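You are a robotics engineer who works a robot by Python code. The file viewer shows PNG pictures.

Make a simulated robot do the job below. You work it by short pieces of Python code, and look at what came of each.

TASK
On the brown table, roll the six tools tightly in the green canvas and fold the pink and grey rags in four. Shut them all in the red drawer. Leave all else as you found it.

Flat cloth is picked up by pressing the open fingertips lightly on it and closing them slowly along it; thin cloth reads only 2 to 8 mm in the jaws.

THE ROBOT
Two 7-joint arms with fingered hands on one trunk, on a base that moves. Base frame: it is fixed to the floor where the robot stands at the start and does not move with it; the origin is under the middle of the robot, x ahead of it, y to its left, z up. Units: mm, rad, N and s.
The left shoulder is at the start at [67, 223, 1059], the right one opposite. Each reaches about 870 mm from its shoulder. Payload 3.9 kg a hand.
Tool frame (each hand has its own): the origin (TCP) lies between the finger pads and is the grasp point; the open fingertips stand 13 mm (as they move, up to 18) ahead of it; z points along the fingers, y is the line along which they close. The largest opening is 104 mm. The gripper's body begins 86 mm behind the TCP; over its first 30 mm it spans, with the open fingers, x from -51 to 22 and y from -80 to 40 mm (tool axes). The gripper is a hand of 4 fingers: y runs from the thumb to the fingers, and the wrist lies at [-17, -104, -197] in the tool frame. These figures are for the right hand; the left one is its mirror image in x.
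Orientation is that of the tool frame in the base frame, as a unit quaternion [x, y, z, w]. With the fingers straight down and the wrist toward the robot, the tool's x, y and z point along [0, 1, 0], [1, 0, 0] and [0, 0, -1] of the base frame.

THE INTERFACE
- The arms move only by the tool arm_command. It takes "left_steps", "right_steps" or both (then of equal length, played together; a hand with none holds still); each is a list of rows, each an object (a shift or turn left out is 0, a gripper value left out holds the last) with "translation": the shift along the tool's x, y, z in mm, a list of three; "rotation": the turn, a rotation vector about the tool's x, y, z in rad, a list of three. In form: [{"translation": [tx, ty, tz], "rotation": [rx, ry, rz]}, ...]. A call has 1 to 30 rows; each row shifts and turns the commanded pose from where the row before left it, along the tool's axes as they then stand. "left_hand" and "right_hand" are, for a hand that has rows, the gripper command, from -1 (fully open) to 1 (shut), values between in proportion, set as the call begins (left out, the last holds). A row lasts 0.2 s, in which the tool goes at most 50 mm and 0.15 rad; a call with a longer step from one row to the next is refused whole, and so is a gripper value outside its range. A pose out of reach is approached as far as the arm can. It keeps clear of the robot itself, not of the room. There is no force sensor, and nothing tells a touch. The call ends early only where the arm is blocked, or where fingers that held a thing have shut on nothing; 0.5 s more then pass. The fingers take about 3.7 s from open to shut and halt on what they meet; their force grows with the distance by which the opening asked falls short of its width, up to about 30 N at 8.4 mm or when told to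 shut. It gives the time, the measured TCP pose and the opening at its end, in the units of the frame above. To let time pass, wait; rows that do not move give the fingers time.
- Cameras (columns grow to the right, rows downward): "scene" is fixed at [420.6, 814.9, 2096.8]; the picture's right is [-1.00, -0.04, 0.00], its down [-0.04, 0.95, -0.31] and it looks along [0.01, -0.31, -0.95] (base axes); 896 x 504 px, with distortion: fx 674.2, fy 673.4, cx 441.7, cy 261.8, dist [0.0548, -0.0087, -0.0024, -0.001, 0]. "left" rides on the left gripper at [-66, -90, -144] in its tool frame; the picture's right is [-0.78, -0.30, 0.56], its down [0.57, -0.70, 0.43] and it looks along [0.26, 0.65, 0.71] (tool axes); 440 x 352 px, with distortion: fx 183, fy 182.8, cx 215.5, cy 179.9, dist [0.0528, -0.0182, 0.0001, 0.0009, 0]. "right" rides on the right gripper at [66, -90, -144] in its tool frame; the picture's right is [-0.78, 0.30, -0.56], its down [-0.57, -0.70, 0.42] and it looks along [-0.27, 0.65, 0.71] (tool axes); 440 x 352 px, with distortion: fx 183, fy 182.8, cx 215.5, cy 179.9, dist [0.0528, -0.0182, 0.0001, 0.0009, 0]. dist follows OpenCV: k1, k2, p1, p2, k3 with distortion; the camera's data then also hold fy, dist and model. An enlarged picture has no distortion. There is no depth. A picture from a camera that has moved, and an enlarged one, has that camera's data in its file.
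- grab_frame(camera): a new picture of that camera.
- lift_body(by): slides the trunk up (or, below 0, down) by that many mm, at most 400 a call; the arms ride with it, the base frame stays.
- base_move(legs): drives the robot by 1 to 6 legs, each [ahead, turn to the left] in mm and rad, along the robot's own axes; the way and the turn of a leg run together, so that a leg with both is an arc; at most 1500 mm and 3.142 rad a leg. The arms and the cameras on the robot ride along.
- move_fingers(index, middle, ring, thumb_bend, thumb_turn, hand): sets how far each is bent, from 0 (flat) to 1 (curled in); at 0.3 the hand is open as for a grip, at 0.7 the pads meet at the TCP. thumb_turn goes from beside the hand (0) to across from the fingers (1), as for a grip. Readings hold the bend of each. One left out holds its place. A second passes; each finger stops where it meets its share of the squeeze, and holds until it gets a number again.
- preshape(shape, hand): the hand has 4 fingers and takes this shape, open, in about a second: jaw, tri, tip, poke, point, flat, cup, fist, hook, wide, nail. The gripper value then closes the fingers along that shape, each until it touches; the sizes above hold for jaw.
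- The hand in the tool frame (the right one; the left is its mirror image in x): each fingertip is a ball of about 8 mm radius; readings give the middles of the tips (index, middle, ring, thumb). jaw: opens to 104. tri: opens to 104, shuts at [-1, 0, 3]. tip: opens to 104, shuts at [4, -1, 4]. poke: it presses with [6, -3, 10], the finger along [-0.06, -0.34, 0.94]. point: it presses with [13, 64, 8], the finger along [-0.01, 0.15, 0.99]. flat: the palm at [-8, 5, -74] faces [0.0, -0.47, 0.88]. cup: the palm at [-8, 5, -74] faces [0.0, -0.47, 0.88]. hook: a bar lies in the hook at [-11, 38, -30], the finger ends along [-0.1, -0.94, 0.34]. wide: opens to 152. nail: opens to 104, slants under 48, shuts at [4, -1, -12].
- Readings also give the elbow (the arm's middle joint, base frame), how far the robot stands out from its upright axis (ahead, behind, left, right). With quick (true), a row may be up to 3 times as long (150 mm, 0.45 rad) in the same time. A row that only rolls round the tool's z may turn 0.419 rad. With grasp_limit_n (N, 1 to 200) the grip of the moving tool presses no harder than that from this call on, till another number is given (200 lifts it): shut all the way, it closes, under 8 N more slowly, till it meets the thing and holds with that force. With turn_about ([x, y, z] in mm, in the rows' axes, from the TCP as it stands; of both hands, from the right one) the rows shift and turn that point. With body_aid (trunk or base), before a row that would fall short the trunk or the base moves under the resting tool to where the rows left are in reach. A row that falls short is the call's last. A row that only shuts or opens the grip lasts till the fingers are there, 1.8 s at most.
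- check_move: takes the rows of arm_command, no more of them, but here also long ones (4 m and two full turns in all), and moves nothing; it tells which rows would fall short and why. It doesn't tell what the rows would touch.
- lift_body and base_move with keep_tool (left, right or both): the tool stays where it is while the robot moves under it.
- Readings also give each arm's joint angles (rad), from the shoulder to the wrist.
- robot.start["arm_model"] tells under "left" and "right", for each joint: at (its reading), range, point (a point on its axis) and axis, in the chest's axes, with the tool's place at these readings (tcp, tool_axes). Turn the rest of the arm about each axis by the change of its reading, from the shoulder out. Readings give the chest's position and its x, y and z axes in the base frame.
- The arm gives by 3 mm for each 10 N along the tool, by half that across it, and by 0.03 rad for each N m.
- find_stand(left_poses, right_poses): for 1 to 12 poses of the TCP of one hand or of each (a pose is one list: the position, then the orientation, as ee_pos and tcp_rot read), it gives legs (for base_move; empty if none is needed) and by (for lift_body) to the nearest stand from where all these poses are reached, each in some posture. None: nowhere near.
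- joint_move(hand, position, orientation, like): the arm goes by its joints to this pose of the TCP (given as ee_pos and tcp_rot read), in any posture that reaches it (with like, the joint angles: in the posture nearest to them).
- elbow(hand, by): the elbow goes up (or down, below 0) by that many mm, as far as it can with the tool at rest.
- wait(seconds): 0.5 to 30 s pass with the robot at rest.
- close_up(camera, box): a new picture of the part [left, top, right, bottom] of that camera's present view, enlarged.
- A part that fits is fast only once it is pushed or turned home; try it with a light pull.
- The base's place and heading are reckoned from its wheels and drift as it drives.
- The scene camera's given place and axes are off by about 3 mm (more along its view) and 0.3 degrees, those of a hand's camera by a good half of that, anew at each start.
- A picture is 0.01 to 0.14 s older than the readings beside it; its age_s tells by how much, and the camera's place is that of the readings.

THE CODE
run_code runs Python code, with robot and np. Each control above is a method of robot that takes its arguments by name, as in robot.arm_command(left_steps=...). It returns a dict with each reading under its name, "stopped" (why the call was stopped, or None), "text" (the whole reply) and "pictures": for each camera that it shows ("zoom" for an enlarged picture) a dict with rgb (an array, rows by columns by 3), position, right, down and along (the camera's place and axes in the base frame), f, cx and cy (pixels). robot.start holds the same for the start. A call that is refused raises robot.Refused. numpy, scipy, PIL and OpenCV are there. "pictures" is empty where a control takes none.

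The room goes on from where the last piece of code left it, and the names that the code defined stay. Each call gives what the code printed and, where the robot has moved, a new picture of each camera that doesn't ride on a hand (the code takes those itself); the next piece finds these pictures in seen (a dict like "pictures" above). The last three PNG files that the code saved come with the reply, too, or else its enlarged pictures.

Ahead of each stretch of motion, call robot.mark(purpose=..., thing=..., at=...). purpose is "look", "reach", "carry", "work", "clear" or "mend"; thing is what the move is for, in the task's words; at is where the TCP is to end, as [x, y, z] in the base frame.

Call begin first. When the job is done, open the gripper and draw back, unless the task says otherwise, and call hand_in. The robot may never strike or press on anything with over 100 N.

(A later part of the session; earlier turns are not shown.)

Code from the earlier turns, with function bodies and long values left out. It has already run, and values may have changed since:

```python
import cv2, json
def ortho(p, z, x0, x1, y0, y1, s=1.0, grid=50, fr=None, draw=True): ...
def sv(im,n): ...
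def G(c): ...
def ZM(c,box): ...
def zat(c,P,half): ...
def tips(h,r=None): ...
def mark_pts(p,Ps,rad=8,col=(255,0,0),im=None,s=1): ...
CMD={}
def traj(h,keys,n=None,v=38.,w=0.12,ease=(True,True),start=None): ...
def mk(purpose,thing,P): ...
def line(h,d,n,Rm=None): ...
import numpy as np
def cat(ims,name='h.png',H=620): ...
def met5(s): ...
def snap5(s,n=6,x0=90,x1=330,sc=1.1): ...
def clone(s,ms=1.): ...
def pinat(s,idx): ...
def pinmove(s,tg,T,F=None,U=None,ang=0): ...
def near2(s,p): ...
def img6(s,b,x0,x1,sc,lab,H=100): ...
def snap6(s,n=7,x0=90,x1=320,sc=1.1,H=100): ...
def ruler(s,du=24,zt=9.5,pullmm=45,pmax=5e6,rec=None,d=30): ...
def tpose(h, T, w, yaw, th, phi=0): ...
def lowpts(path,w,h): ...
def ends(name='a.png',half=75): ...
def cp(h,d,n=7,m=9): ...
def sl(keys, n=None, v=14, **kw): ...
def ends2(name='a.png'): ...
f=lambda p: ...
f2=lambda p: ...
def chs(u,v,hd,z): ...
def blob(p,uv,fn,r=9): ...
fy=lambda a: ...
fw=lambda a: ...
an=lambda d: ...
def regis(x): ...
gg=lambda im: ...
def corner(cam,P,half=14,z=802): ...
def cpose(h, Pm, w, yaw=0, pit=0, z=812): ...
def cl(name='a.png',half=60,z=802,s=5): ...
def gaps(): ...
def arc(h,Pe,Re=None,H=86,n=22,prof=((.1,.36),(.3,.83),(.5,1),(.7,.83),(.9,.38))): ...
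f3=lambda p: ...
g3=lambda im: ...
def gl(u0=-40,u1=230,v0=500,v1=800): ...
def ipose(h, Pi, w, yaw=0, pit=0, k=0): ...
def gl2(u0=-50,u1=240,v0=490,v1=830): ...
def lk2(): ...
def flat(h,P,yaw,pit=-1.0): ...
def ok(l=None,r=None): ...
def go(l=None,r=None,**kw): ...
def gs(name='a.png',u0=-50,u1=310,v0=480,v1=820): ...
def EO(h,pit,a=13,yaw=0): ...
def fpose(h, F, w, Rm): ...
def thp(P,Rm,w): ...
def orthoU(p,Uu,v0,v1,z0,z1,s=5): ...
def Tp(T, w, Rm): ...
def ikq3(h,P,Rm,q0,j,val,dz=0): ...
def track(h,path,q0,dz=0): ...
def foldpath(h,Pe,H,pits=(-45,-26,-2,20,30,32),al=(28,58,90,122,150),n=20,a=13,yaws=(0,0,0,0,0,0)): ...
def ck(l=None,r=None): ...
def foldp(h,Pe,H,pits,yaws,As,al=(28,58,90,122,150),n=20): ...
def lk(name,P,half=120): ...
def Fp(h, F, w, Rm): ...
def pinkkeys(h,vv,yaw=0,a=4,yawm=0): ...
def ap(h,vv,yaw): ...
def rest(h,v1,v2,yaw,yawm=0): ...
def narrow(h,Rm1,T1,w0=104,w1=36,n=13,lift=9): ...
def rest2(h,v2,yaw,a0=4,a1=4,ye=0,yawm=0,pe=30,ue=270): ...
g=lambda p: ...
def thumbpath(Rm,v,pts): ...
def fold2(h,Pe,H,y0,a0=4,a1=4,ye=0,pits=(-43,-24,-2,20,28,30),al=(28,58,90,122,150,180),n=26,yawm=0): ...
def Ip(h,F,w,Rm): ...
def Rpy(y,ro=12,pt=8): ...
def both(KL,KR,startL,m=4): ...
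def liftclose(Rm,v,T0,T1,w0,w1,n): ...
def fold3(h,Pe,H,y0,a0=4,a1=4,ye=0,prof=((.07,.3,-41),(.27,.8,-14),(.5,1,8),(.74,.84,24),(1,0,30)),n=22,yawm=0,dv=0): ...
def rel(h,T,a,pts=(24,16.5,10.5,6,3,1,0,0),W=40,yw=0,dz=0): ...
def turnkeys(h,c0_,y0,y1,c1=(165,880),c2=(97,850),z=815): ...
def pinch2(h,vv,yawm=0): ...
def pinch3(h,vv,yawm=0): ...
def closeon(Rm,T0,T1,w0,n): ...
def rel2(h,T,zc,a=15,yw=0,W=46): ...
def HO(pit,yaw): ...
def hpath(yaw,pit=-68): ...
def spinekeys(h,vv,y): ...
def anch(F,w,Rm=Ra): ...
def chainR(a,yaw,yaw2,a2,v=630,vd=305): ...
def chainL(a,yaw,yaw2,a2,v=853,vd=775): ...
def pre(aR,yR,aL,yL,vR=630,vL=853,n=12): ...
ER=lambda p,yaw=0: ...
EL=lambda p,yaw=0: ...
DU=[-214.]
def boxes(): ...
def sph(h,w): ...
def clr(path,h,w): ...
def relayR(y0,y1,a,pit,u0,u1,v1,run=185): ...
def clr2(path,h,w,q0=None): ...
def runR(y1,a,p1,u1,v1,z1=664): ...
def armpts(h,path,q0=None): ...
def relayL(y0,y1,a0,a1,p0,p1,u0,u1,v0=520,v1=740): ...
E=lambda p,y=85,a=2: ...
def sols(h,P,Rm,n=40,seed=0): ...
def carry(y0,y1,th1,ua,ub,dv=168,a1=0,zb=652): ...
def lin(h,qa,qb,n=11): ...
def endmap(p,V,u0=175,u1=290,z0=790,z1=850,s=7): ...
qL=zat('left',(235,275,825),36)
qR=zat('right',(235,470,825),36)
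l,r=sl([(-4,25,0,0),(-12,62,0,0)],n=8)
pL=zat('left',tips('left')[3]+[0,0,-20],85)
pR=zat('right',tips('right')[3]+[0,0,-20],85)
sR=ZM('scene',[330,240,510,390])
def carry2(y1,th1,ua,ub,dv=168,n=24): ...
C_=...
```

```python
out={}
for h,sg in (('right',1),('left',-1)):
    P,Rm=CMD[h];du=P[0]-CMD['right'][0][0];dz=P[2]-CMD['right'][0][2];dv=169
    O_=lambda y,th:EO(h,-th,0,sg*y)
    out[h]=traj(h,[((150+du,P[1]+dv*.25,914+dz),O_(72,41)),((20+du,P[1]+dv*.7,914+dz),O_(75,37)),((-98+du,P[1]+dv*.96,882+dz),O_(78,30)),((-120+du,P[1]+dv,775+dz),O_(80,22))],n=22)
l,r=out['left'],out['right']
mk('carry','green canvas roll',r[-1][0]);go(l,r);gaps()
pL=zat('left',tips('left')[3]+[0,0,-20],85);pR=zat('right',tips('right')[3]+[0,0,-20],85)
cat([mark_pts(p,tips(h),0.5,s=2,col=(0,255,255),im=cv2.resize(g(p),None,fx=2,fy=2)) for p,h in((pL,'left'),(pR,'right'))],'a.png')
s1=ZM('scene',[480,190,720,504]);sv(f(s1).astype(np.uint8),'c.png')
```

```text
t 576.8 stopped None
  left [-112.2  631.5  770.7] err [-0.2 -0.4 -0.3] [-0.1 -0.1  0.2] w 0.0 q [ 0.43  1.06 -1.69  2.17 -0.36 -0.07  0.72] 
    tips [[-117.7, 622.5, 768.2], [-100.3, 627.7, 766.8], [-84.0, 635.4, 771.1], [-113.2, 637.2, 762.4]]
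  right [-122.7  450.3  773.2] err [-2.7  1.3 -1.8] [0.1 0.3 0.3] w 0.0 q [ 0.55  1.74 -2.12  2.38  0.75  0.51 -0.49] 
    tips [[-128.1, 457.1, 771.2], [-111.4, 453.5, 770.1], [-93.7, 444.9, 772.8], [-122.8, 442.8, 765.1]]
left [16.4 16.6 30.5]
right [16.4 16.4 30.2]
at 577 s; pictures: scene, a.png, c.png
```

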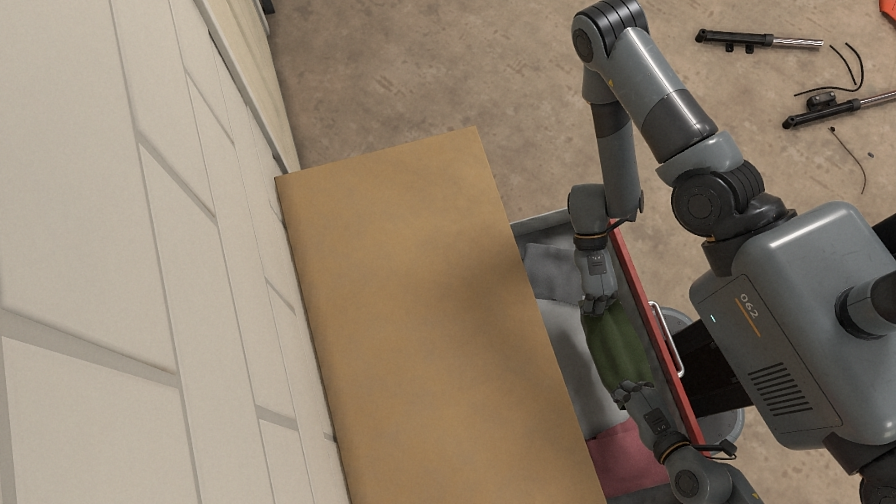

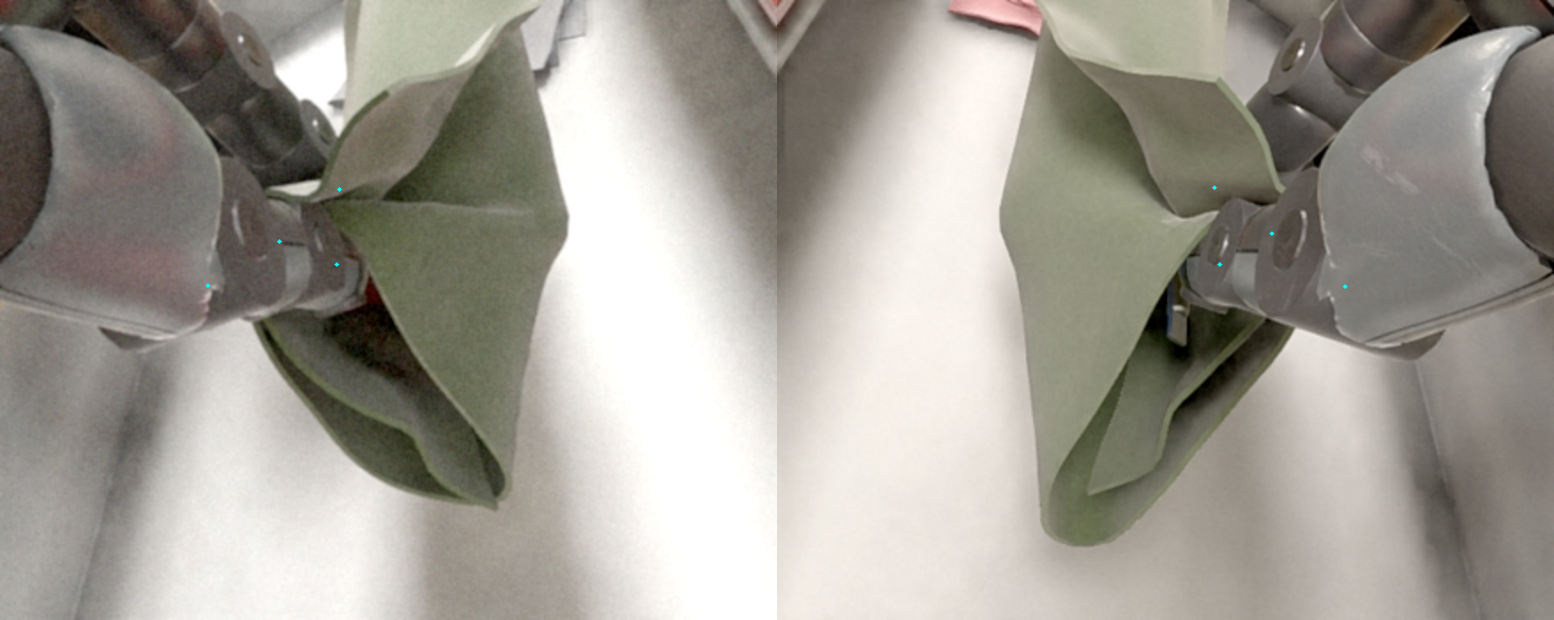

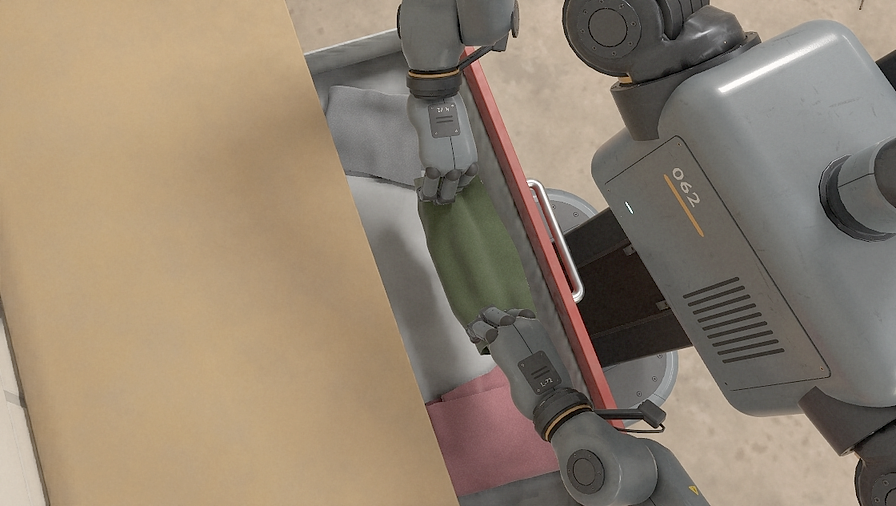

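```python
out={}
for h,sg in (('right',1),('left',-1)):
    P,Rm=CMD[h];du=P[0]-CMD['right'][0][0];dz=P[2]-CMD['right'][0][2]
    O_=lambda y,th:EO(h,-th,0,sg*y)
    out[h]=traj(h,[((-121+du,P[1],708+dz),O_(80,19)),((-108+du,P[1],683+dz),O_(80,19)),((-84+du,P[1],663+dz),O_(80,20))],n=10)
l,r=out['left'],out['right']
s=ck(l,r);cl_,cr_=clr2(l,'left',0),clr2(r,'right',0);print(s,cl_,cr_)
if s=='OK' and min(v[0] for c in (cl_,cr_) for k,v in c.items())>=12:
    mk('carry','green canvas roll',r[-1][0]);go(l,r);gaps()
    pL=zat('left',tips('left')[3]+[0,0,-5],85);pR=zat('right',tips('right')[3]+[0,0,-5],85)
    cat([mark_pts(p,tips(h),0.5,s=2,col=(0,255,255),im=cv2.resize(g(p),None,fx=2,fy=2)) for p,h in((pL,'left'),(pR,'right'))],'a.png')
    s1=ZM('scene',[500,270,700,450]);sv(g3(ortho(s1,645,-200,-20,380,700,4,grid=20)),'c.png')
```

```text
OK {'table': (27, 'mcpR', 9), 'front': (21, 'cam', 7), 'floor': (24, 'thumb', 9), 'lwall': (35, 'forearm', 9)} {'table': (33, 'mcpR', 9), 'front': (19, 'cam', 7), 'floor': (28, 'thumb', 9)}
t 579.5 stopped None
  left [-76.1 632.8 658.9] err [-0.1  0.9 -0.1] [-0.1 -0.1  0.1] w 0.0 q [ 0.36  0.81 -1.62  1.72 -0.3   0.1   0.64] 
    tips [[-81.6, 623.9, 656.1], [-64.2, 629.1, 654.8], [-47.9, 636.6, 659.2], [-76.2, 638.9, 652.3]]
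  right [-85.8 449.9 662.2] err [-1.8  0.8 -0.8] [-0.  -0.1  0.3] w 0.0 q [ 0.52  1.36 -2.04  2.    0.98  0.55 -0.54] 
    tips [[-91.3, 456.7, 659.9], [-74.6, 453.0, 659.0], [-56.8, 444.5, 662.0], [-85.9, 442.1, 654.4]]
left [16.4 15.6 29.1]
right [16.4 16.4 30.2]
at 580 s; pictures: scene, a.png, c.png
```

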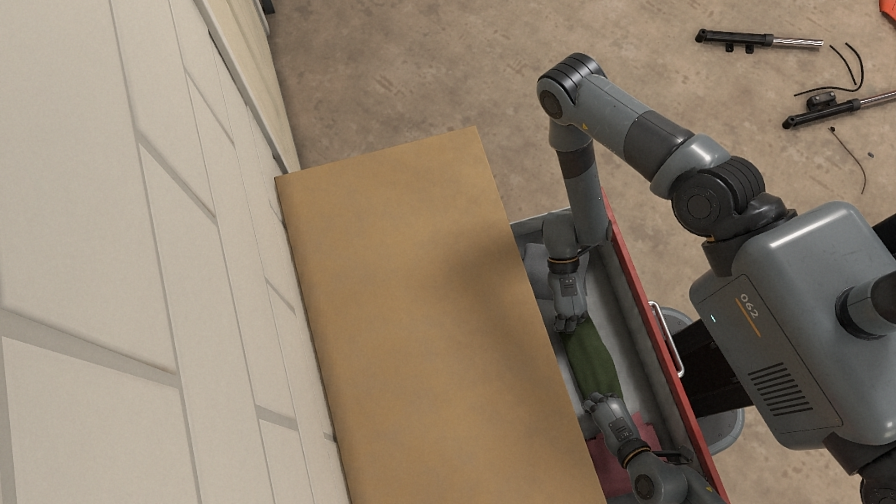

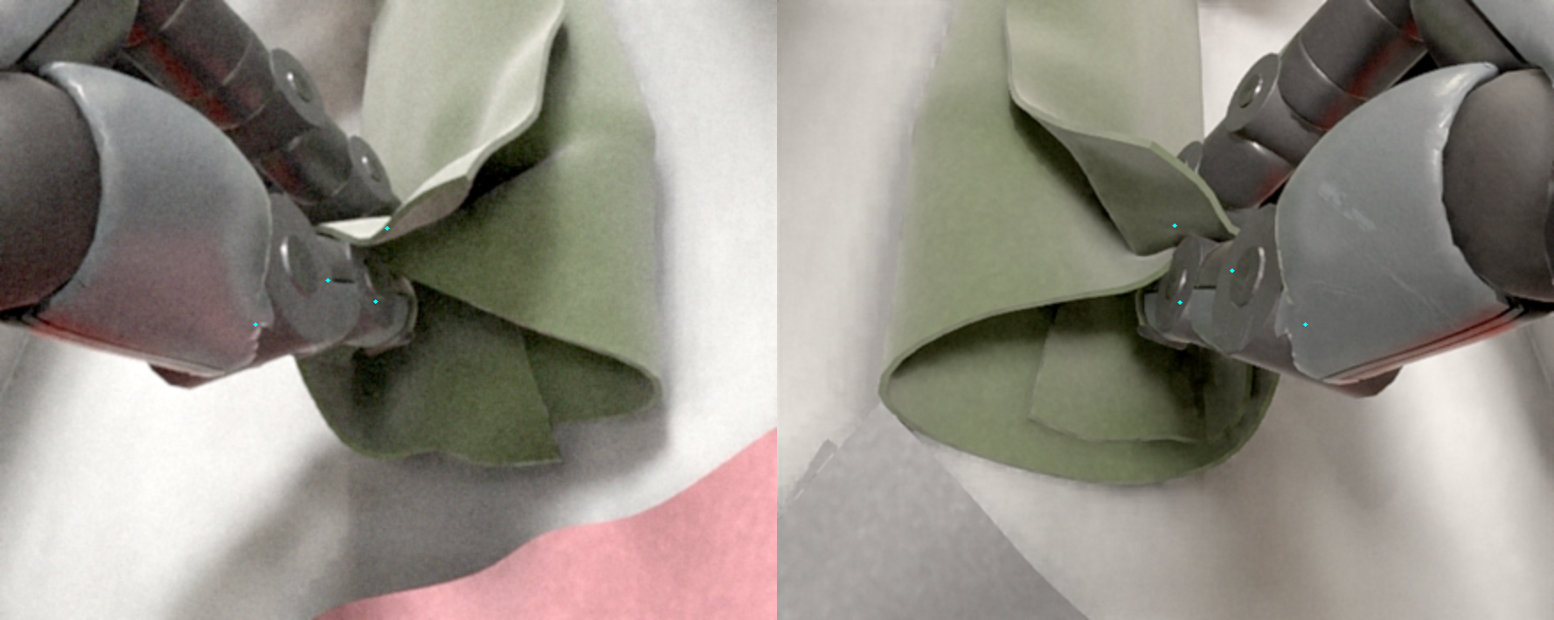

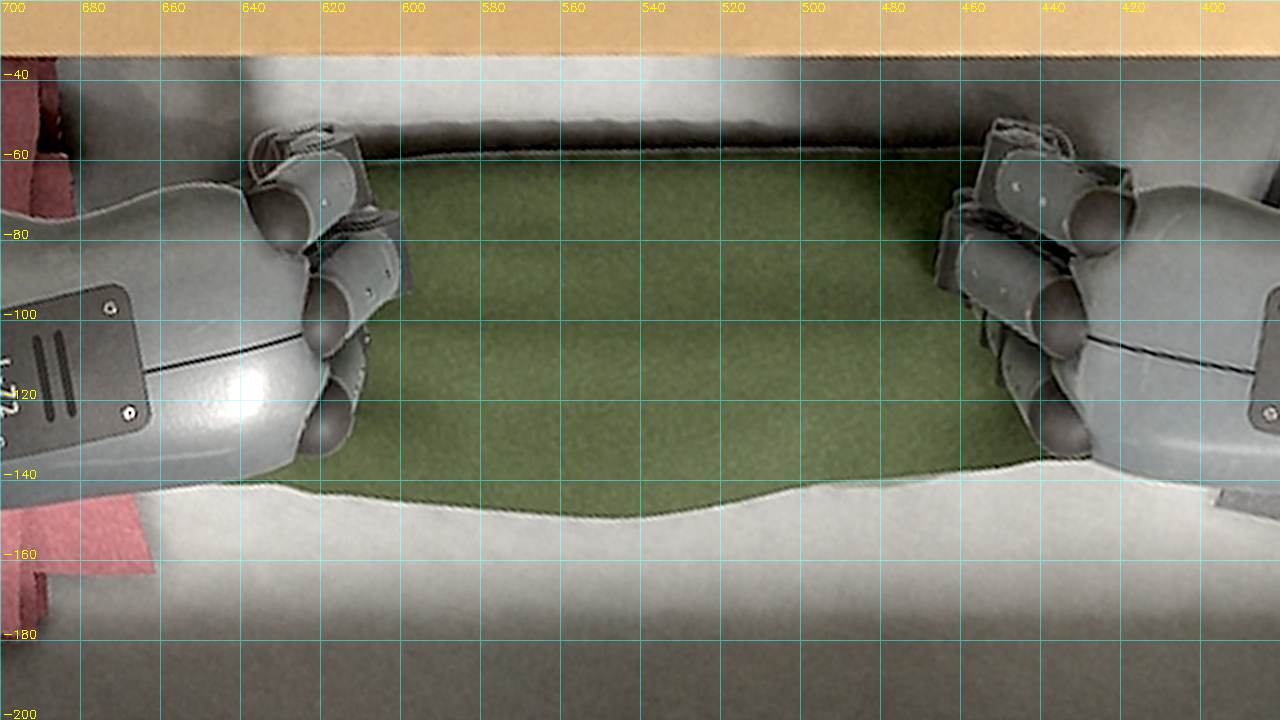

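```python
out={}
for h,sg in (('right',1),('left',-1)):
    P,Rm=CMD[h];yy=Rm[:,1]
    ks=[]
    for i in range(8):
        w=min(36,5.6*(i+1)-1.5);t=min(1,(i+1)/7)
        ks.append((P-yy*w/2+[0,-sg*6*t*t,9*t],Rm))
    out[h]=ks
l,r=out['left'],out['right']
s=ck(l,r);cl_,cr_=clr2(l,'left',36),clr2(r,'right',36);print(s,cl_,cr_)
if s=='OK' and min(v[0] for c in (cl_,cr_) for k,v in c.items())>=10:
    mk('clear','green canvas roll',r[-1][0]);go(l,r,lw=36,rw=36)
    pL=zat('left',(-90,650,640),85);pR=zat('right',(-95,425,640),85)
    cat([mark_pts(p,tips(h),0.5,s=2,col=(0,255,255),im=cv2.resize(g(p),None,fx=2,fy=2)) for p,h in((pL,'left'),(pR,'right'))],'a.png')
    s1=ZM('scene',[500,270,700,450]);sv(g3(ortho(s1,645,-200,-20,380,700,4,grid=20)),'c.png')
```

```text
OK {'table': (27, 'mcpR', 0), 'front': (25, 'cam', 5), 'floor': (18, 'thumb', 0), 'lwall': (22, 'forearm', 6)} {'table': (33, 'mcpR', 0), 'front': (20, 'cam', 5), 'floor': (22, 'thumb', 0)}
t 581.7 stopped None
  left [-79.  655.8 661.8] err [-0.   1.3 -0. ] [-0.1 -0.1  0.1] w 35.0 q [ 0.35  0.88 -1.61  1.75 -0.3   0.13  0.63] 
    tips [[-83.8, 628.9, 666.6], [-63.6, 632.8, 667.5], [-43.0, 638.1, 670.6], [-83.5, 679.8, 649.6]]
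  right [-88.7 426.5 664.9] err [-1.8  0.1 -0.9] [-0.2 -0.2  0.3] w 38.0 q [ 0.53  1.4  -2.08  1.97  0.9   0.6  -0.48] 
    tips [[-93.1, 454.3, 670.2], [-73.5, 449.0, 670.6], [-52.6, 445.8, 673.0], [-92.8, 402.4, 652.5]]
at 582 s; pictures: scene, a.png, c.png
```

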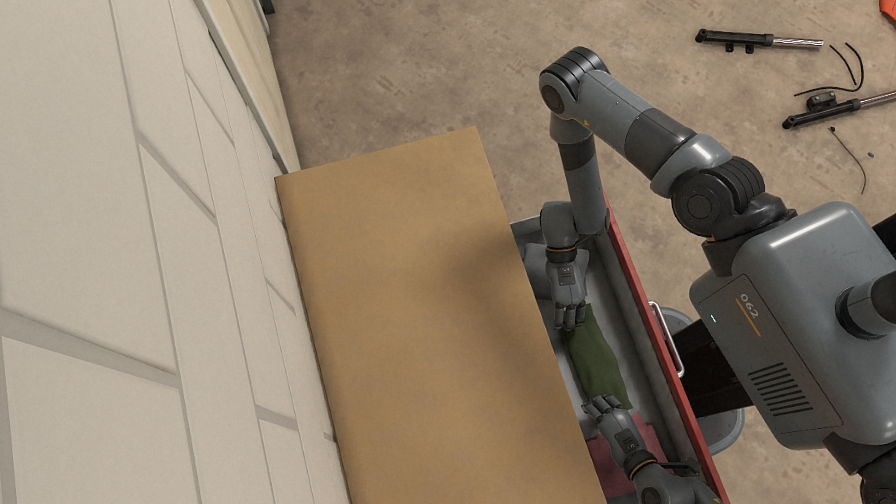

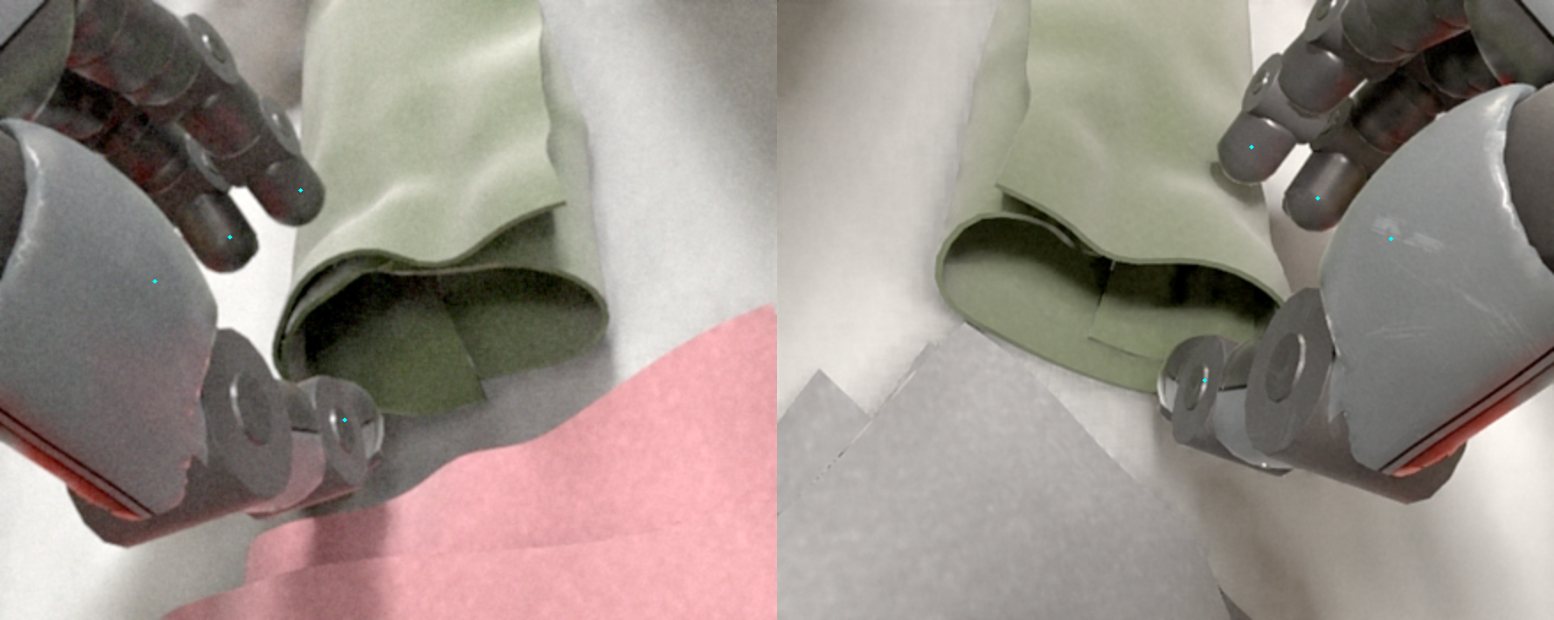

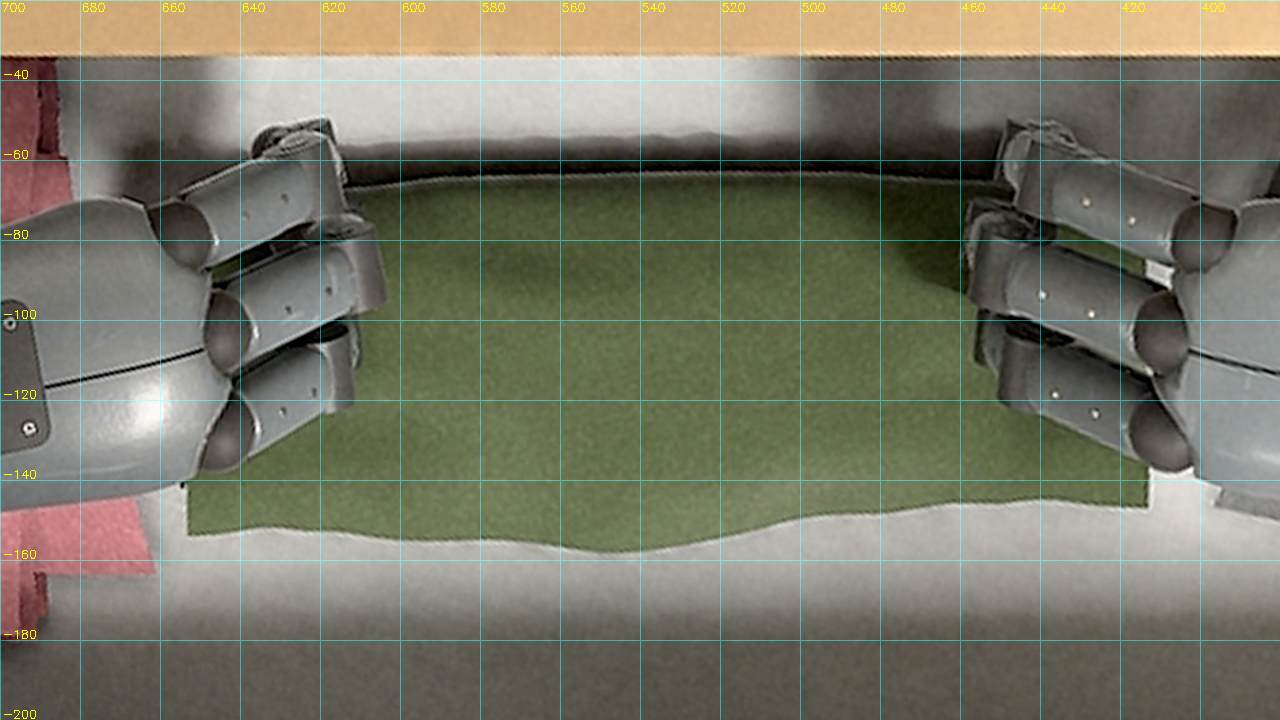

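```python
pL=ZM('left',[150,40,370,216]);pR=ZM('right',[70,40,290,216])
cat([g(pL),g(pR)],'a.png',700)
sv(np.hstack([g3(endmap(zat('left',(-90,650,640),85),660,-165,-45,612,672,6)),g3(endmap(zat('right',(-95,425,640),85),418,-165,-45,612,672,6))]),'b.png')
print(pL['position'],pR['position'])
```

```text
[-166.99  775.6   766.2 ] [-177.19  305.55  769.3 ]
at 582 s; pictures: a.png, b.png
```

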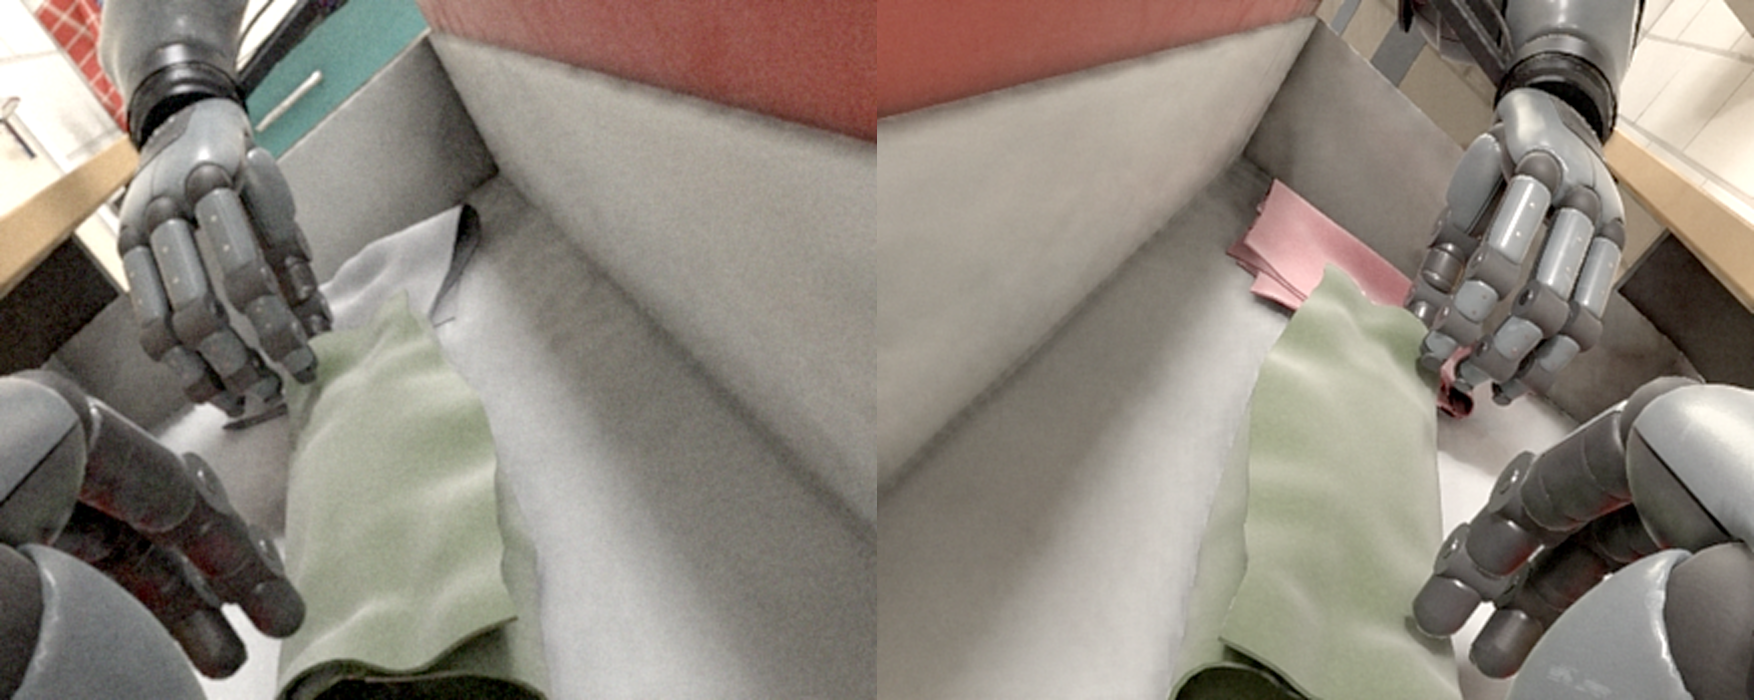

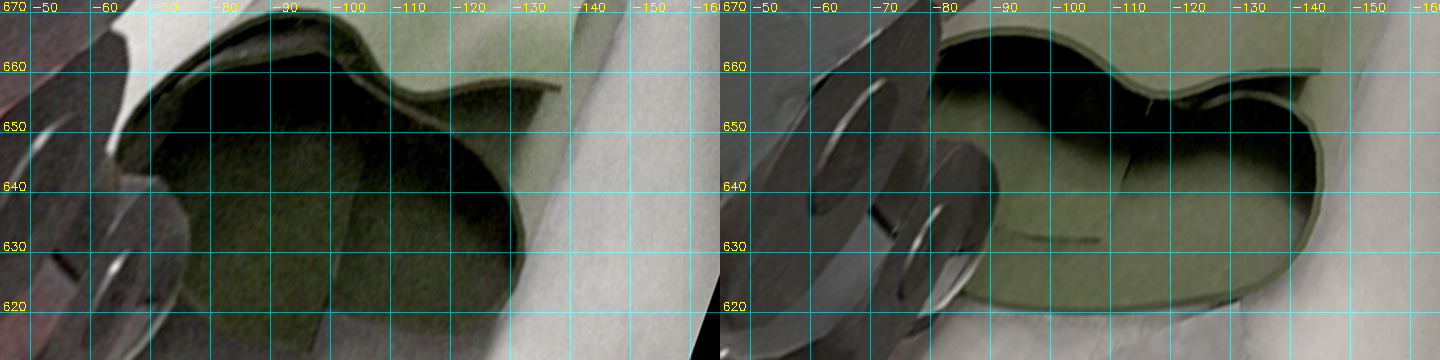

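```python
def toFront(v,y1,p1,z1=682,ub=-266):
    P,Rm=CMD['right']
    return [(P+[-4,-14,35],Rm),((-112,v-8,780),EO('right',-28,0,66)),((-190,v-5,815),EO('right',-46,0,(66+y1)/2)),((-262,v,790),EO('right',-60,0,y1+8)),((ub-6,v,730),EO('right',p1+3,0,y1+2)),((ub,v,z1),EO('right',p1,0,y1))]
def pushk(v,y1,p1,z1=682): return [((-120,v,z1),EO('right',p1,0,y1)),((24,v,z1),EO('right',p1,0,y1))]
for v,y1,p1 in ((415,20,-65),(415,30,-65),(405,12,-65),(415,38,-62),(400,25,-70),(400,25,-55)):
    r=traj('right',toFront(v,y1,p1),n=19);r2=traj('right',pushk(v,y1,p1),n=9,start=r[-1])
    A=armpts('right',r+r2)
    print((v,y1,p1),ck(r=r+r2),clr2(r,'right',38),round(max(a_3[4] for a_3 in A),1),A[18][3].round(2),A[-1][3].round(2))
```

```text
(415, 20, -65) OK {'table': (35, 'mcpR', 0), 'front': (4, 'ring', 18), 'floor': (36, 'thumb', 0)} 0.0 [-0.54  0.61 -1.5   1.05  0.86  1.99 -0.58] [-0.19  0.85 -1.27  1.45  1.1   1.48 -0.5 ]
(415, 30, -65) OK {'table': (35, 'mcpR', 0), 'front': (0, 'ring', 18), 'floor': (35, 'thumb', 0)} 0.0 [-0.43  0.69 -1.68  1.07  0.87  1.99 -0.6 ] [-0.04  0.92 -1.48  1.4   1.1   1.53 -0.42]
(405, 12, -65) OK {'table': (35, 'mcpR', 0), 'front': (8, 'ring', 18), 'floor': (37, 'thumb', 0)} 0.0 [-0.63  0.55 -1.34  1.03  0.85  1.99 -0.53] [-0.32  0.78 -1.1   1.47  1.08  1.44 -0.54]
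(415, 38, -62) OK {'table': (35, 'mcpR', 0), 'front': (-4, 'ring', 18), 'floor': (35, 'thumb', 0)} 0.0 [-0.23  0.77 -2.    1.18  0.99  1.99 -0.7 ] [ 0.22  0.98 -1.83  1.43  1.22  1.6  -0.41]
(400, 25, -70) OK {'table': (35, 'mcpR', 0), 'front': (4, 'ring', 18), 'floor': (36, 'thumb', 0)} 0.7 [-0.74  0.34 -0.75  0.71  0.22  1.99 -0.19] [-0.48  0.46 -0.56  1.14  0.32  1.37 -0.02]
(400, 25, -55) OK {'table': (35, 'mcpR', 0), 'front': (-2, 'ring', 18), 'floor': (36, 'thumb', 0)} 0.0 [-0.26  0.8  -1.99  1.34  1.17  1.99 -0.75] [ 0.2   1.06 -1.8   1.64  1.45  1.55 -0.57]
at 582 s; pictures: scene
```

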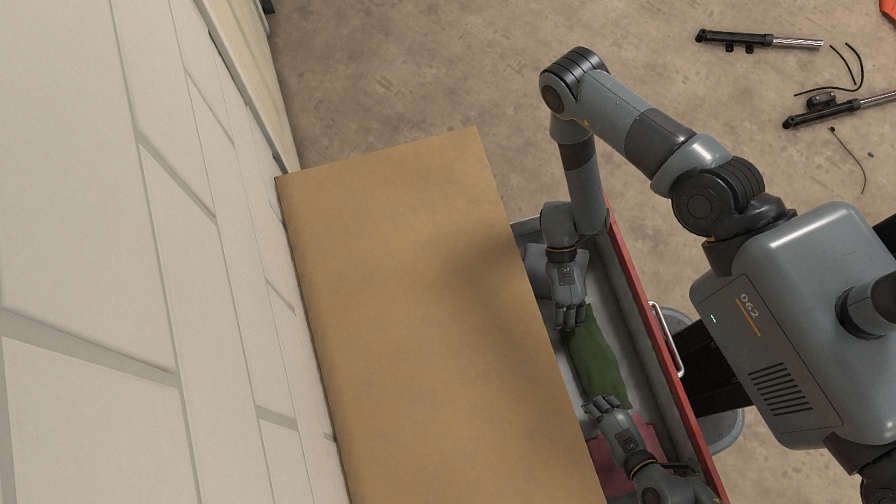

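```python
def toFront(v,y1,p1,z1=690,ub=-276):
    P,Rm=CMD['right']
    return [(P+[-4,-14,35],Rm),((-112,v,780),EO('right',-26,0,64)),((-195,v,812),EO('right',-40,0,(64+y1)/2)),((-270,v,788),EO('right',p1+3,0,y1+8)),((ub-4,v,730),EO('right',p1,0,y1+2)),((ub,v,z1),EO('right',p1,0,y1))]
P,Rm=CMD['left']
l=traj('left',[(P+[-4,14,35],Rm),((-95,720,790),EO('left',-16,0,-70)),((-70,830,880),EO('left',-15,0,-45))],n=14)
for v,y1,p1 in ((405,10,-50),(405,10,-56),(400,4,-52)):
    r=traj('right',toFront(v,y1,p1),n=19)
    r2=traj('right',[((-120,v,686),EO('right',-62,0,y1)),((12,v,680),EO('right',-70,0,y1))],n=10,start=r[-1])
    A=armpts('right',r+r2);DU[0]=-214.
    c1=clr2(r,'right',38);DU[0]=55.;c2=clr2(r2,'right',38,A[18][3]);DU[0]=-214.
    print((v,y1,p1),ck(l,r+r2),c1,c2,A[18][3].round(2),A[18][2].round())
print(clr2(l,'left',36))
```

```text
(405, 10, -50) OK {'table': (35, 'mcpR', 0), 'front': (13, 'ring', 18), 'floor': (36, 'thumb', 0)} {'table': (23, 'pipR', 9), 'front': (2, 'middle', 9)} [-0.38  0.79 -1.84  1.48  1.27  1.98 -0.8 ] [-304.  221. 1008.]
(405, 10, -56) OK {'table': (35, 'mcpR', 0), 'front': (15, 'ring', 18), 'floor': (37, 'thumb', 0)} {'table': (23, 'pipR', 9), 'front': (2, 'middle', 9)} [-0.5   0.73 -1.67  1.33  1.12  1.99 -0.73] [-335.  237. 1008.]
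(400, 4, -52) OK {'table': (35, 'mcpR', 0), 'front': (15, 'middle', 18), 'floor': (37, 'thumb', 0)} {'table': (24, 'pipR', 9), 'front': (3, 'middle', 9)} [-0.49  0.75 -1.68  1.43  1.23  1.98 -0.76] [-333.  232. 1012.]
{'table': (27, 'mcpR', 0), 'front': (30, 'cam', 0), 'floor': (30, 'thumb', 0), 'lwall': (29, 'forearm', 0)}
at 582 s; pictures: scene
```

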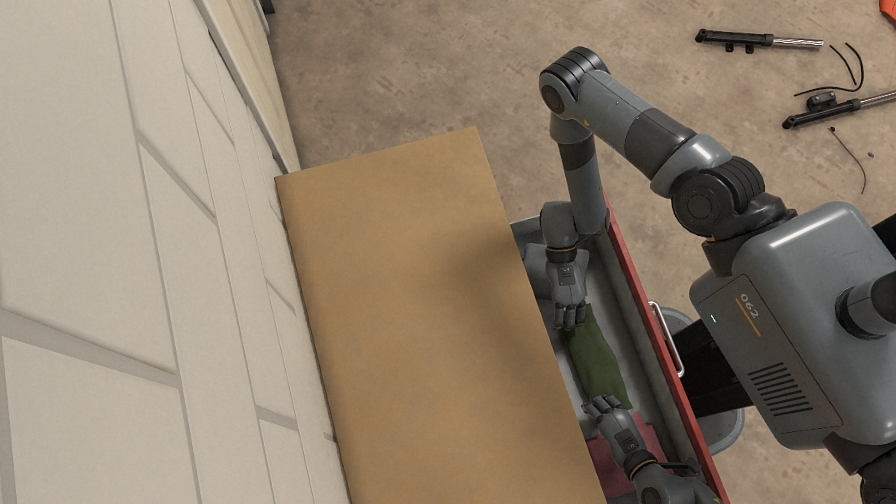

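```python
P,Rm=CMD['left']
l=traj('left',[(P+[-4,14,35],Rm),((-92,725,790),EO('left',-20,0,-72)),((-75,800,870),EO('left',-20,0,-62))],n=12)
r=traj('right',toFront(405,10,-50),n=19)
s=ck(l,r);print(s,clr2(l,'left',36))
if s=='OK':
    mk('reach','red drawer',r[-1][0]);go(l,r)
    s1=ZM('scene',[490,200,720,504]);sv(g3(ortho(s1,630,-280,20,180,880,2.2,grid=50)),'a.png')
    pL=zat('left',(-90,370,628),36);pL2=zat('left',(-100,740,628),90)
    cat([g(pL),g(pL2)],'b.png')
    cat([f(G('left')),f(G('right'))],'c.png')
```

```text
OK {'table': (28, 'mcpR', 0), 'front': (30, 'cam', 0), 'floor': (31, 'thumb', 0), 'lwall': (30, 'forearm', 0)}
t 586.0 stopped None
  left [-75.4 801.1 869.7] err [-0.4  1.1 -0.3] [ 0.1  0.1 -0. ] w 35.0 q [-0.48  1.67 -0.62  2.46 -0.19  0.18  0.76] 
    tips [[-71.7, 773.9, 874.5], [-53.6, 783.9, 875.3], [-35.7, 795.3, 878.4], [-87.1, 822.5, 857.6]]
  right [-277.8  404.5  688.8] err [-1.8 -0.5 -1.2] [ 0.1 -0.1  0.1] w 38.0 q [-0.61  0.79 -1.52  1.44  1.07  1.81 -0.71] 
    tips [[-259.4, 416.9, 706.9], [-257.6, 396.7, 706.1], [-254.7, 375.7, 708.3], [-292.4, 402.0, 665.7]]
at 586 s; pictures: scene, a.png, b.png, c.png
```

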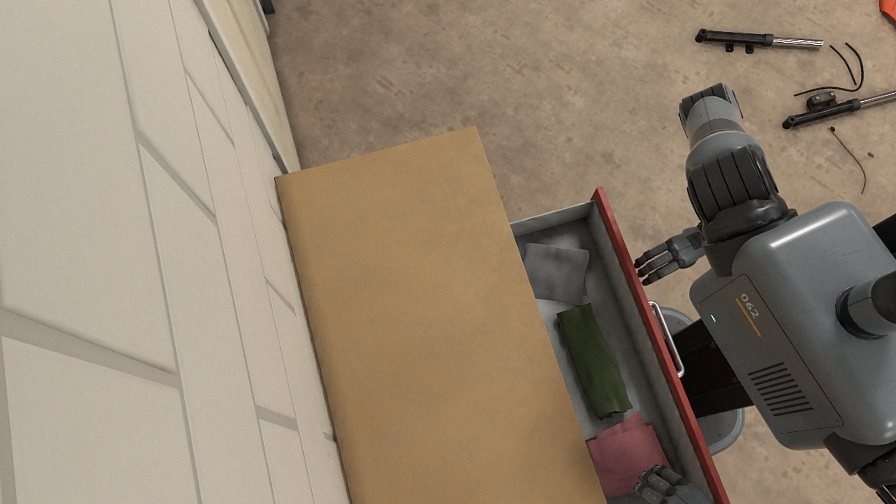

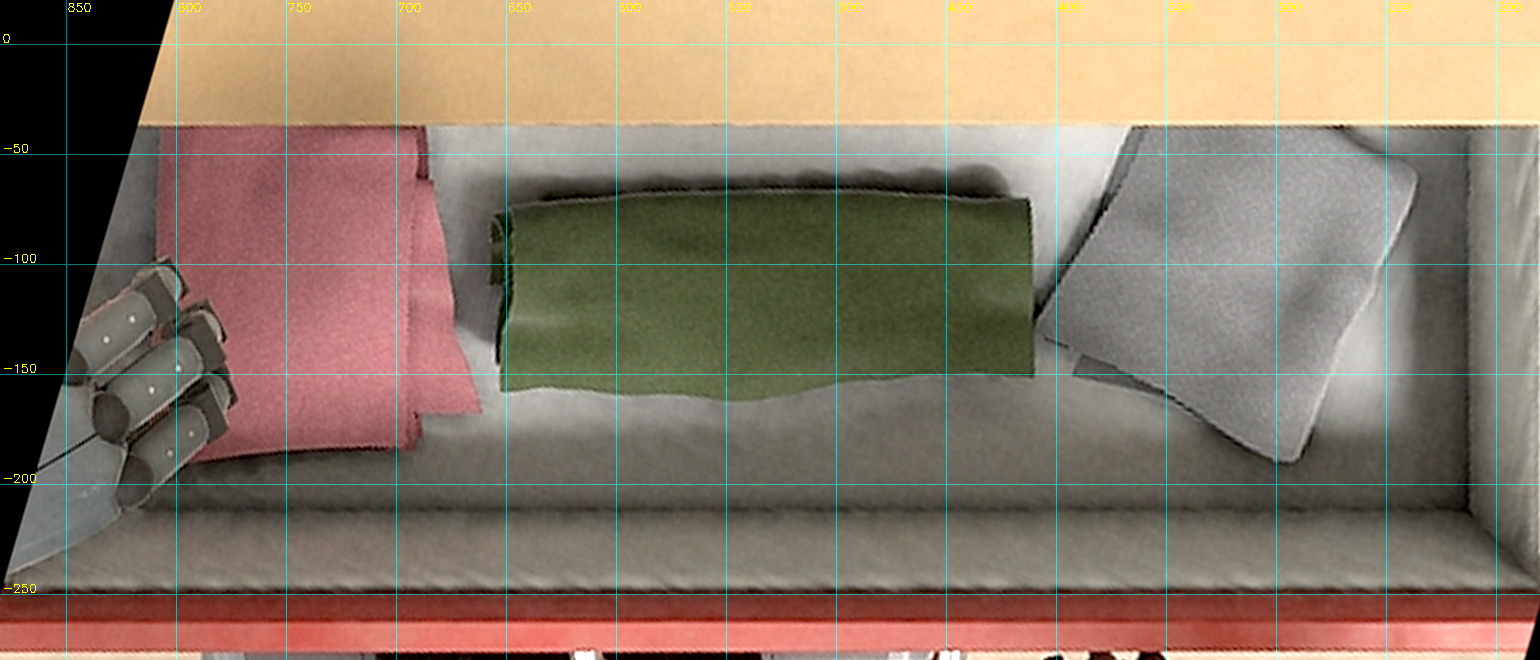

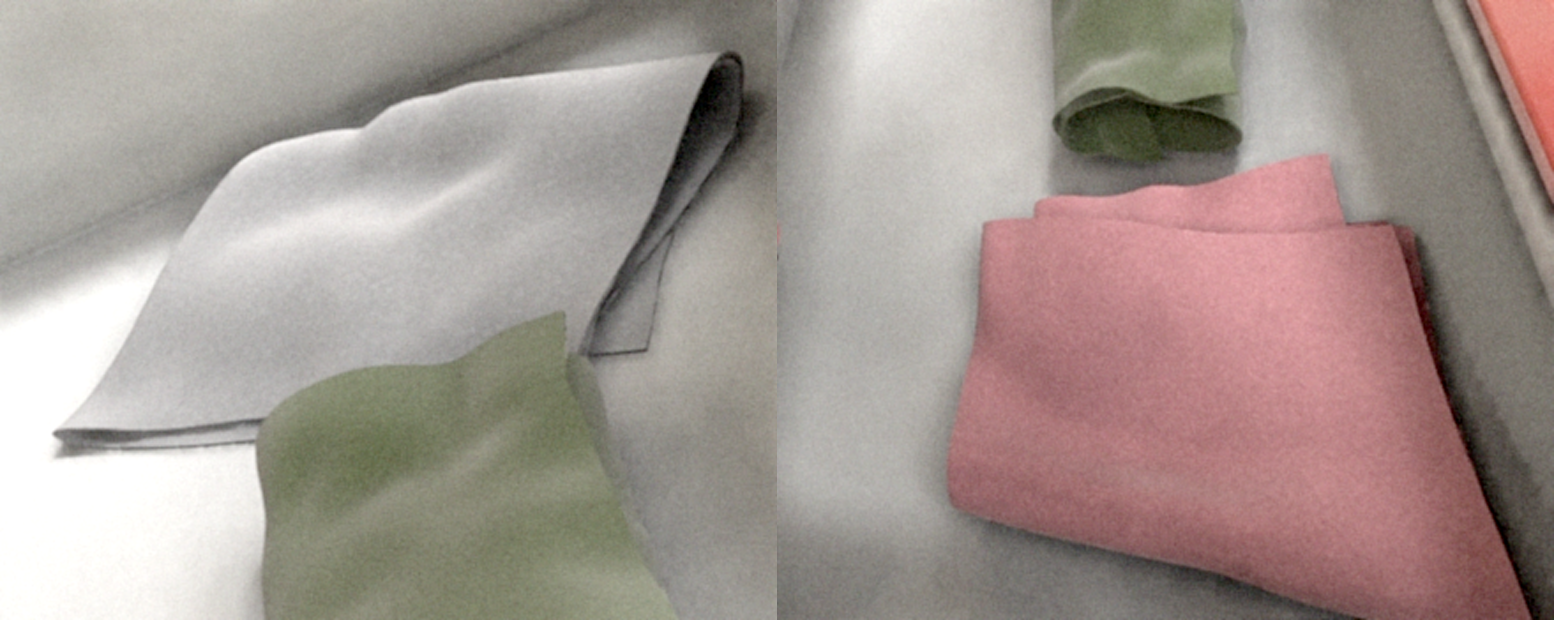

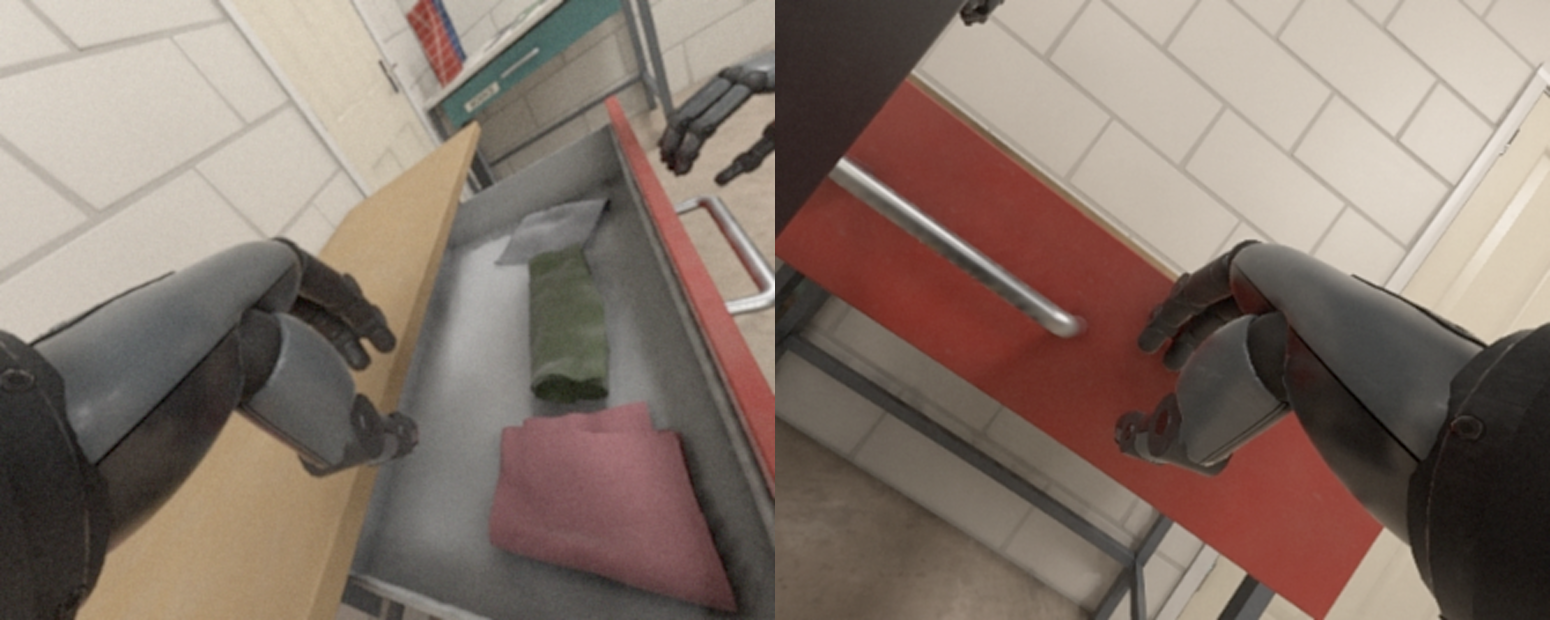

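```python
P,Rm=CMD['right']
r=[(P+[8,0,0],Rm),(P+[17,0,0],Rm)]
r+=traj('right',[((-120,405,686),EO('right',-62,0,9)),((6,405,680),EO('right',-70,0,8))],n=15,start=r[-1])
s=ck(r=r);print(s,np.round(np.diff([k[0][0] for k in r])))
if s=='OK':
    mk('work','red drawer',r[-1][0]);go(r=r)
    hb,ha=G('left'),G('right');cat([f(hb),f(ha)],'c.png')
```

```text
OK [ 9.  9. 17. 20. 20. 20. 20. 20. 20. 20. 20. 20. 20. 20. 14.  7.]
t 589.7 stopped None
  right [  2.4 404.4 679.6] err [-3.6 -0.6 -0.4] [-0.3  0.  -0.1] w 37.0 q [-0.26  0.71 -1.22  1.35  1.13  1.65 -0.57] 
    tips [[14.1, 415.2, 703.5], [16.2, 395.2, 702.7], [16.9, 373.8, 704.2], [-3.6, 403.4, 652.9]]
at 590 s; pictures: scene, c.png
```

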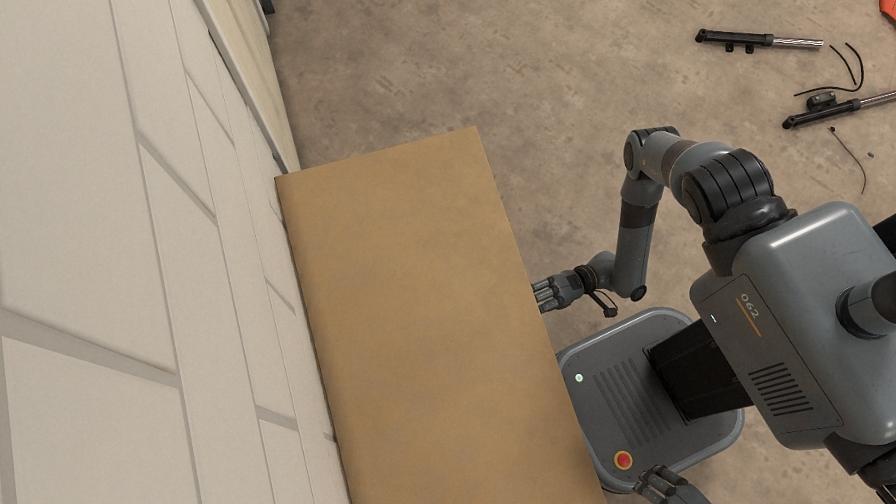

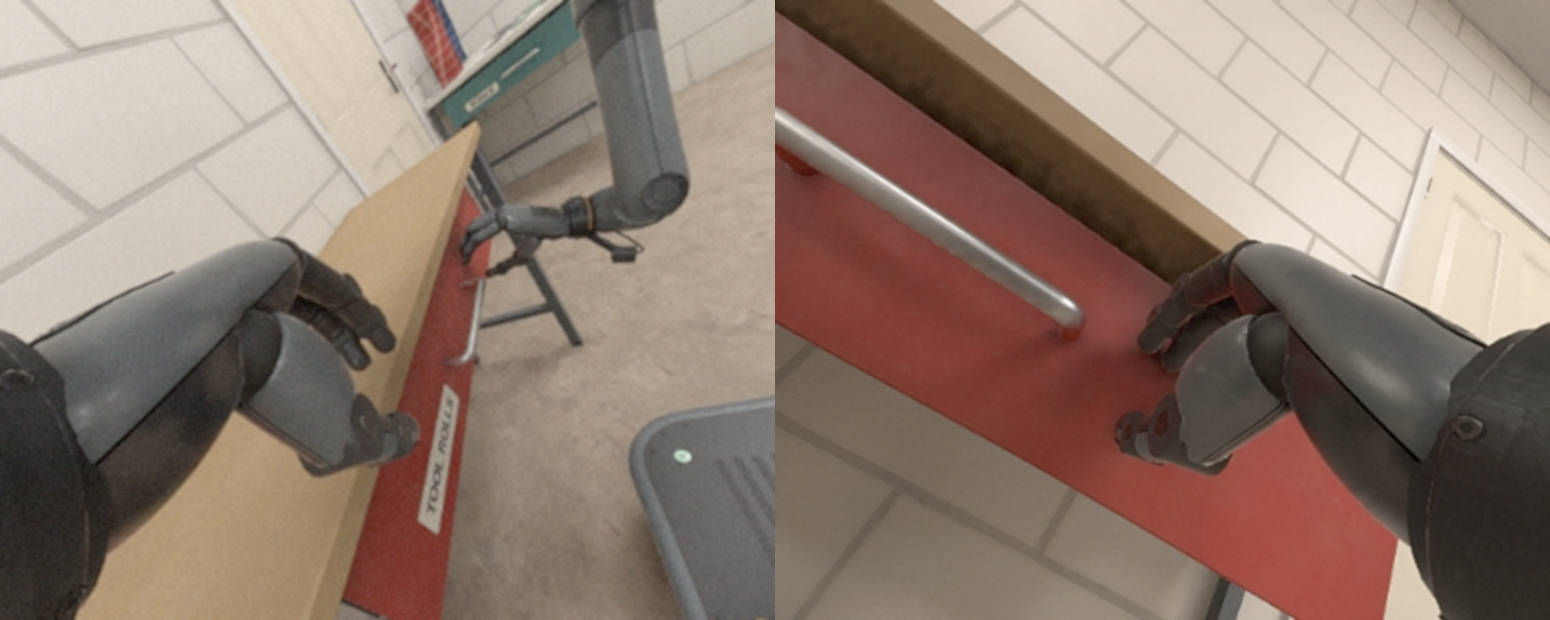

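```python
def barU():
    p=zat('left',(10,540,685),60);return p
p0=barU()
r=line('right',(10,0,0),4)
mk('work','red drawer',r[-1][0]);go(r=r)
p1=barU();cat([g(p0),g(p1)],'a.png')
```

```text
t 591.2 stopped None
  right [ 12.3 404.8 679.5] err [-3.7 -0.2 -0.5] [-0.3  0.  -0.1] w 37.3 q [-0.25  0.71 -1.21  1.36  1.14  1.63 -0.57] 
    tips [[23.9, 415.6, 703.4], [26.2, 395.4, 702.4], [25.2, 373.5, 702.8], [6.2, 403.8, 652.8]]
at 591 s; pictures: scene, a.png
```

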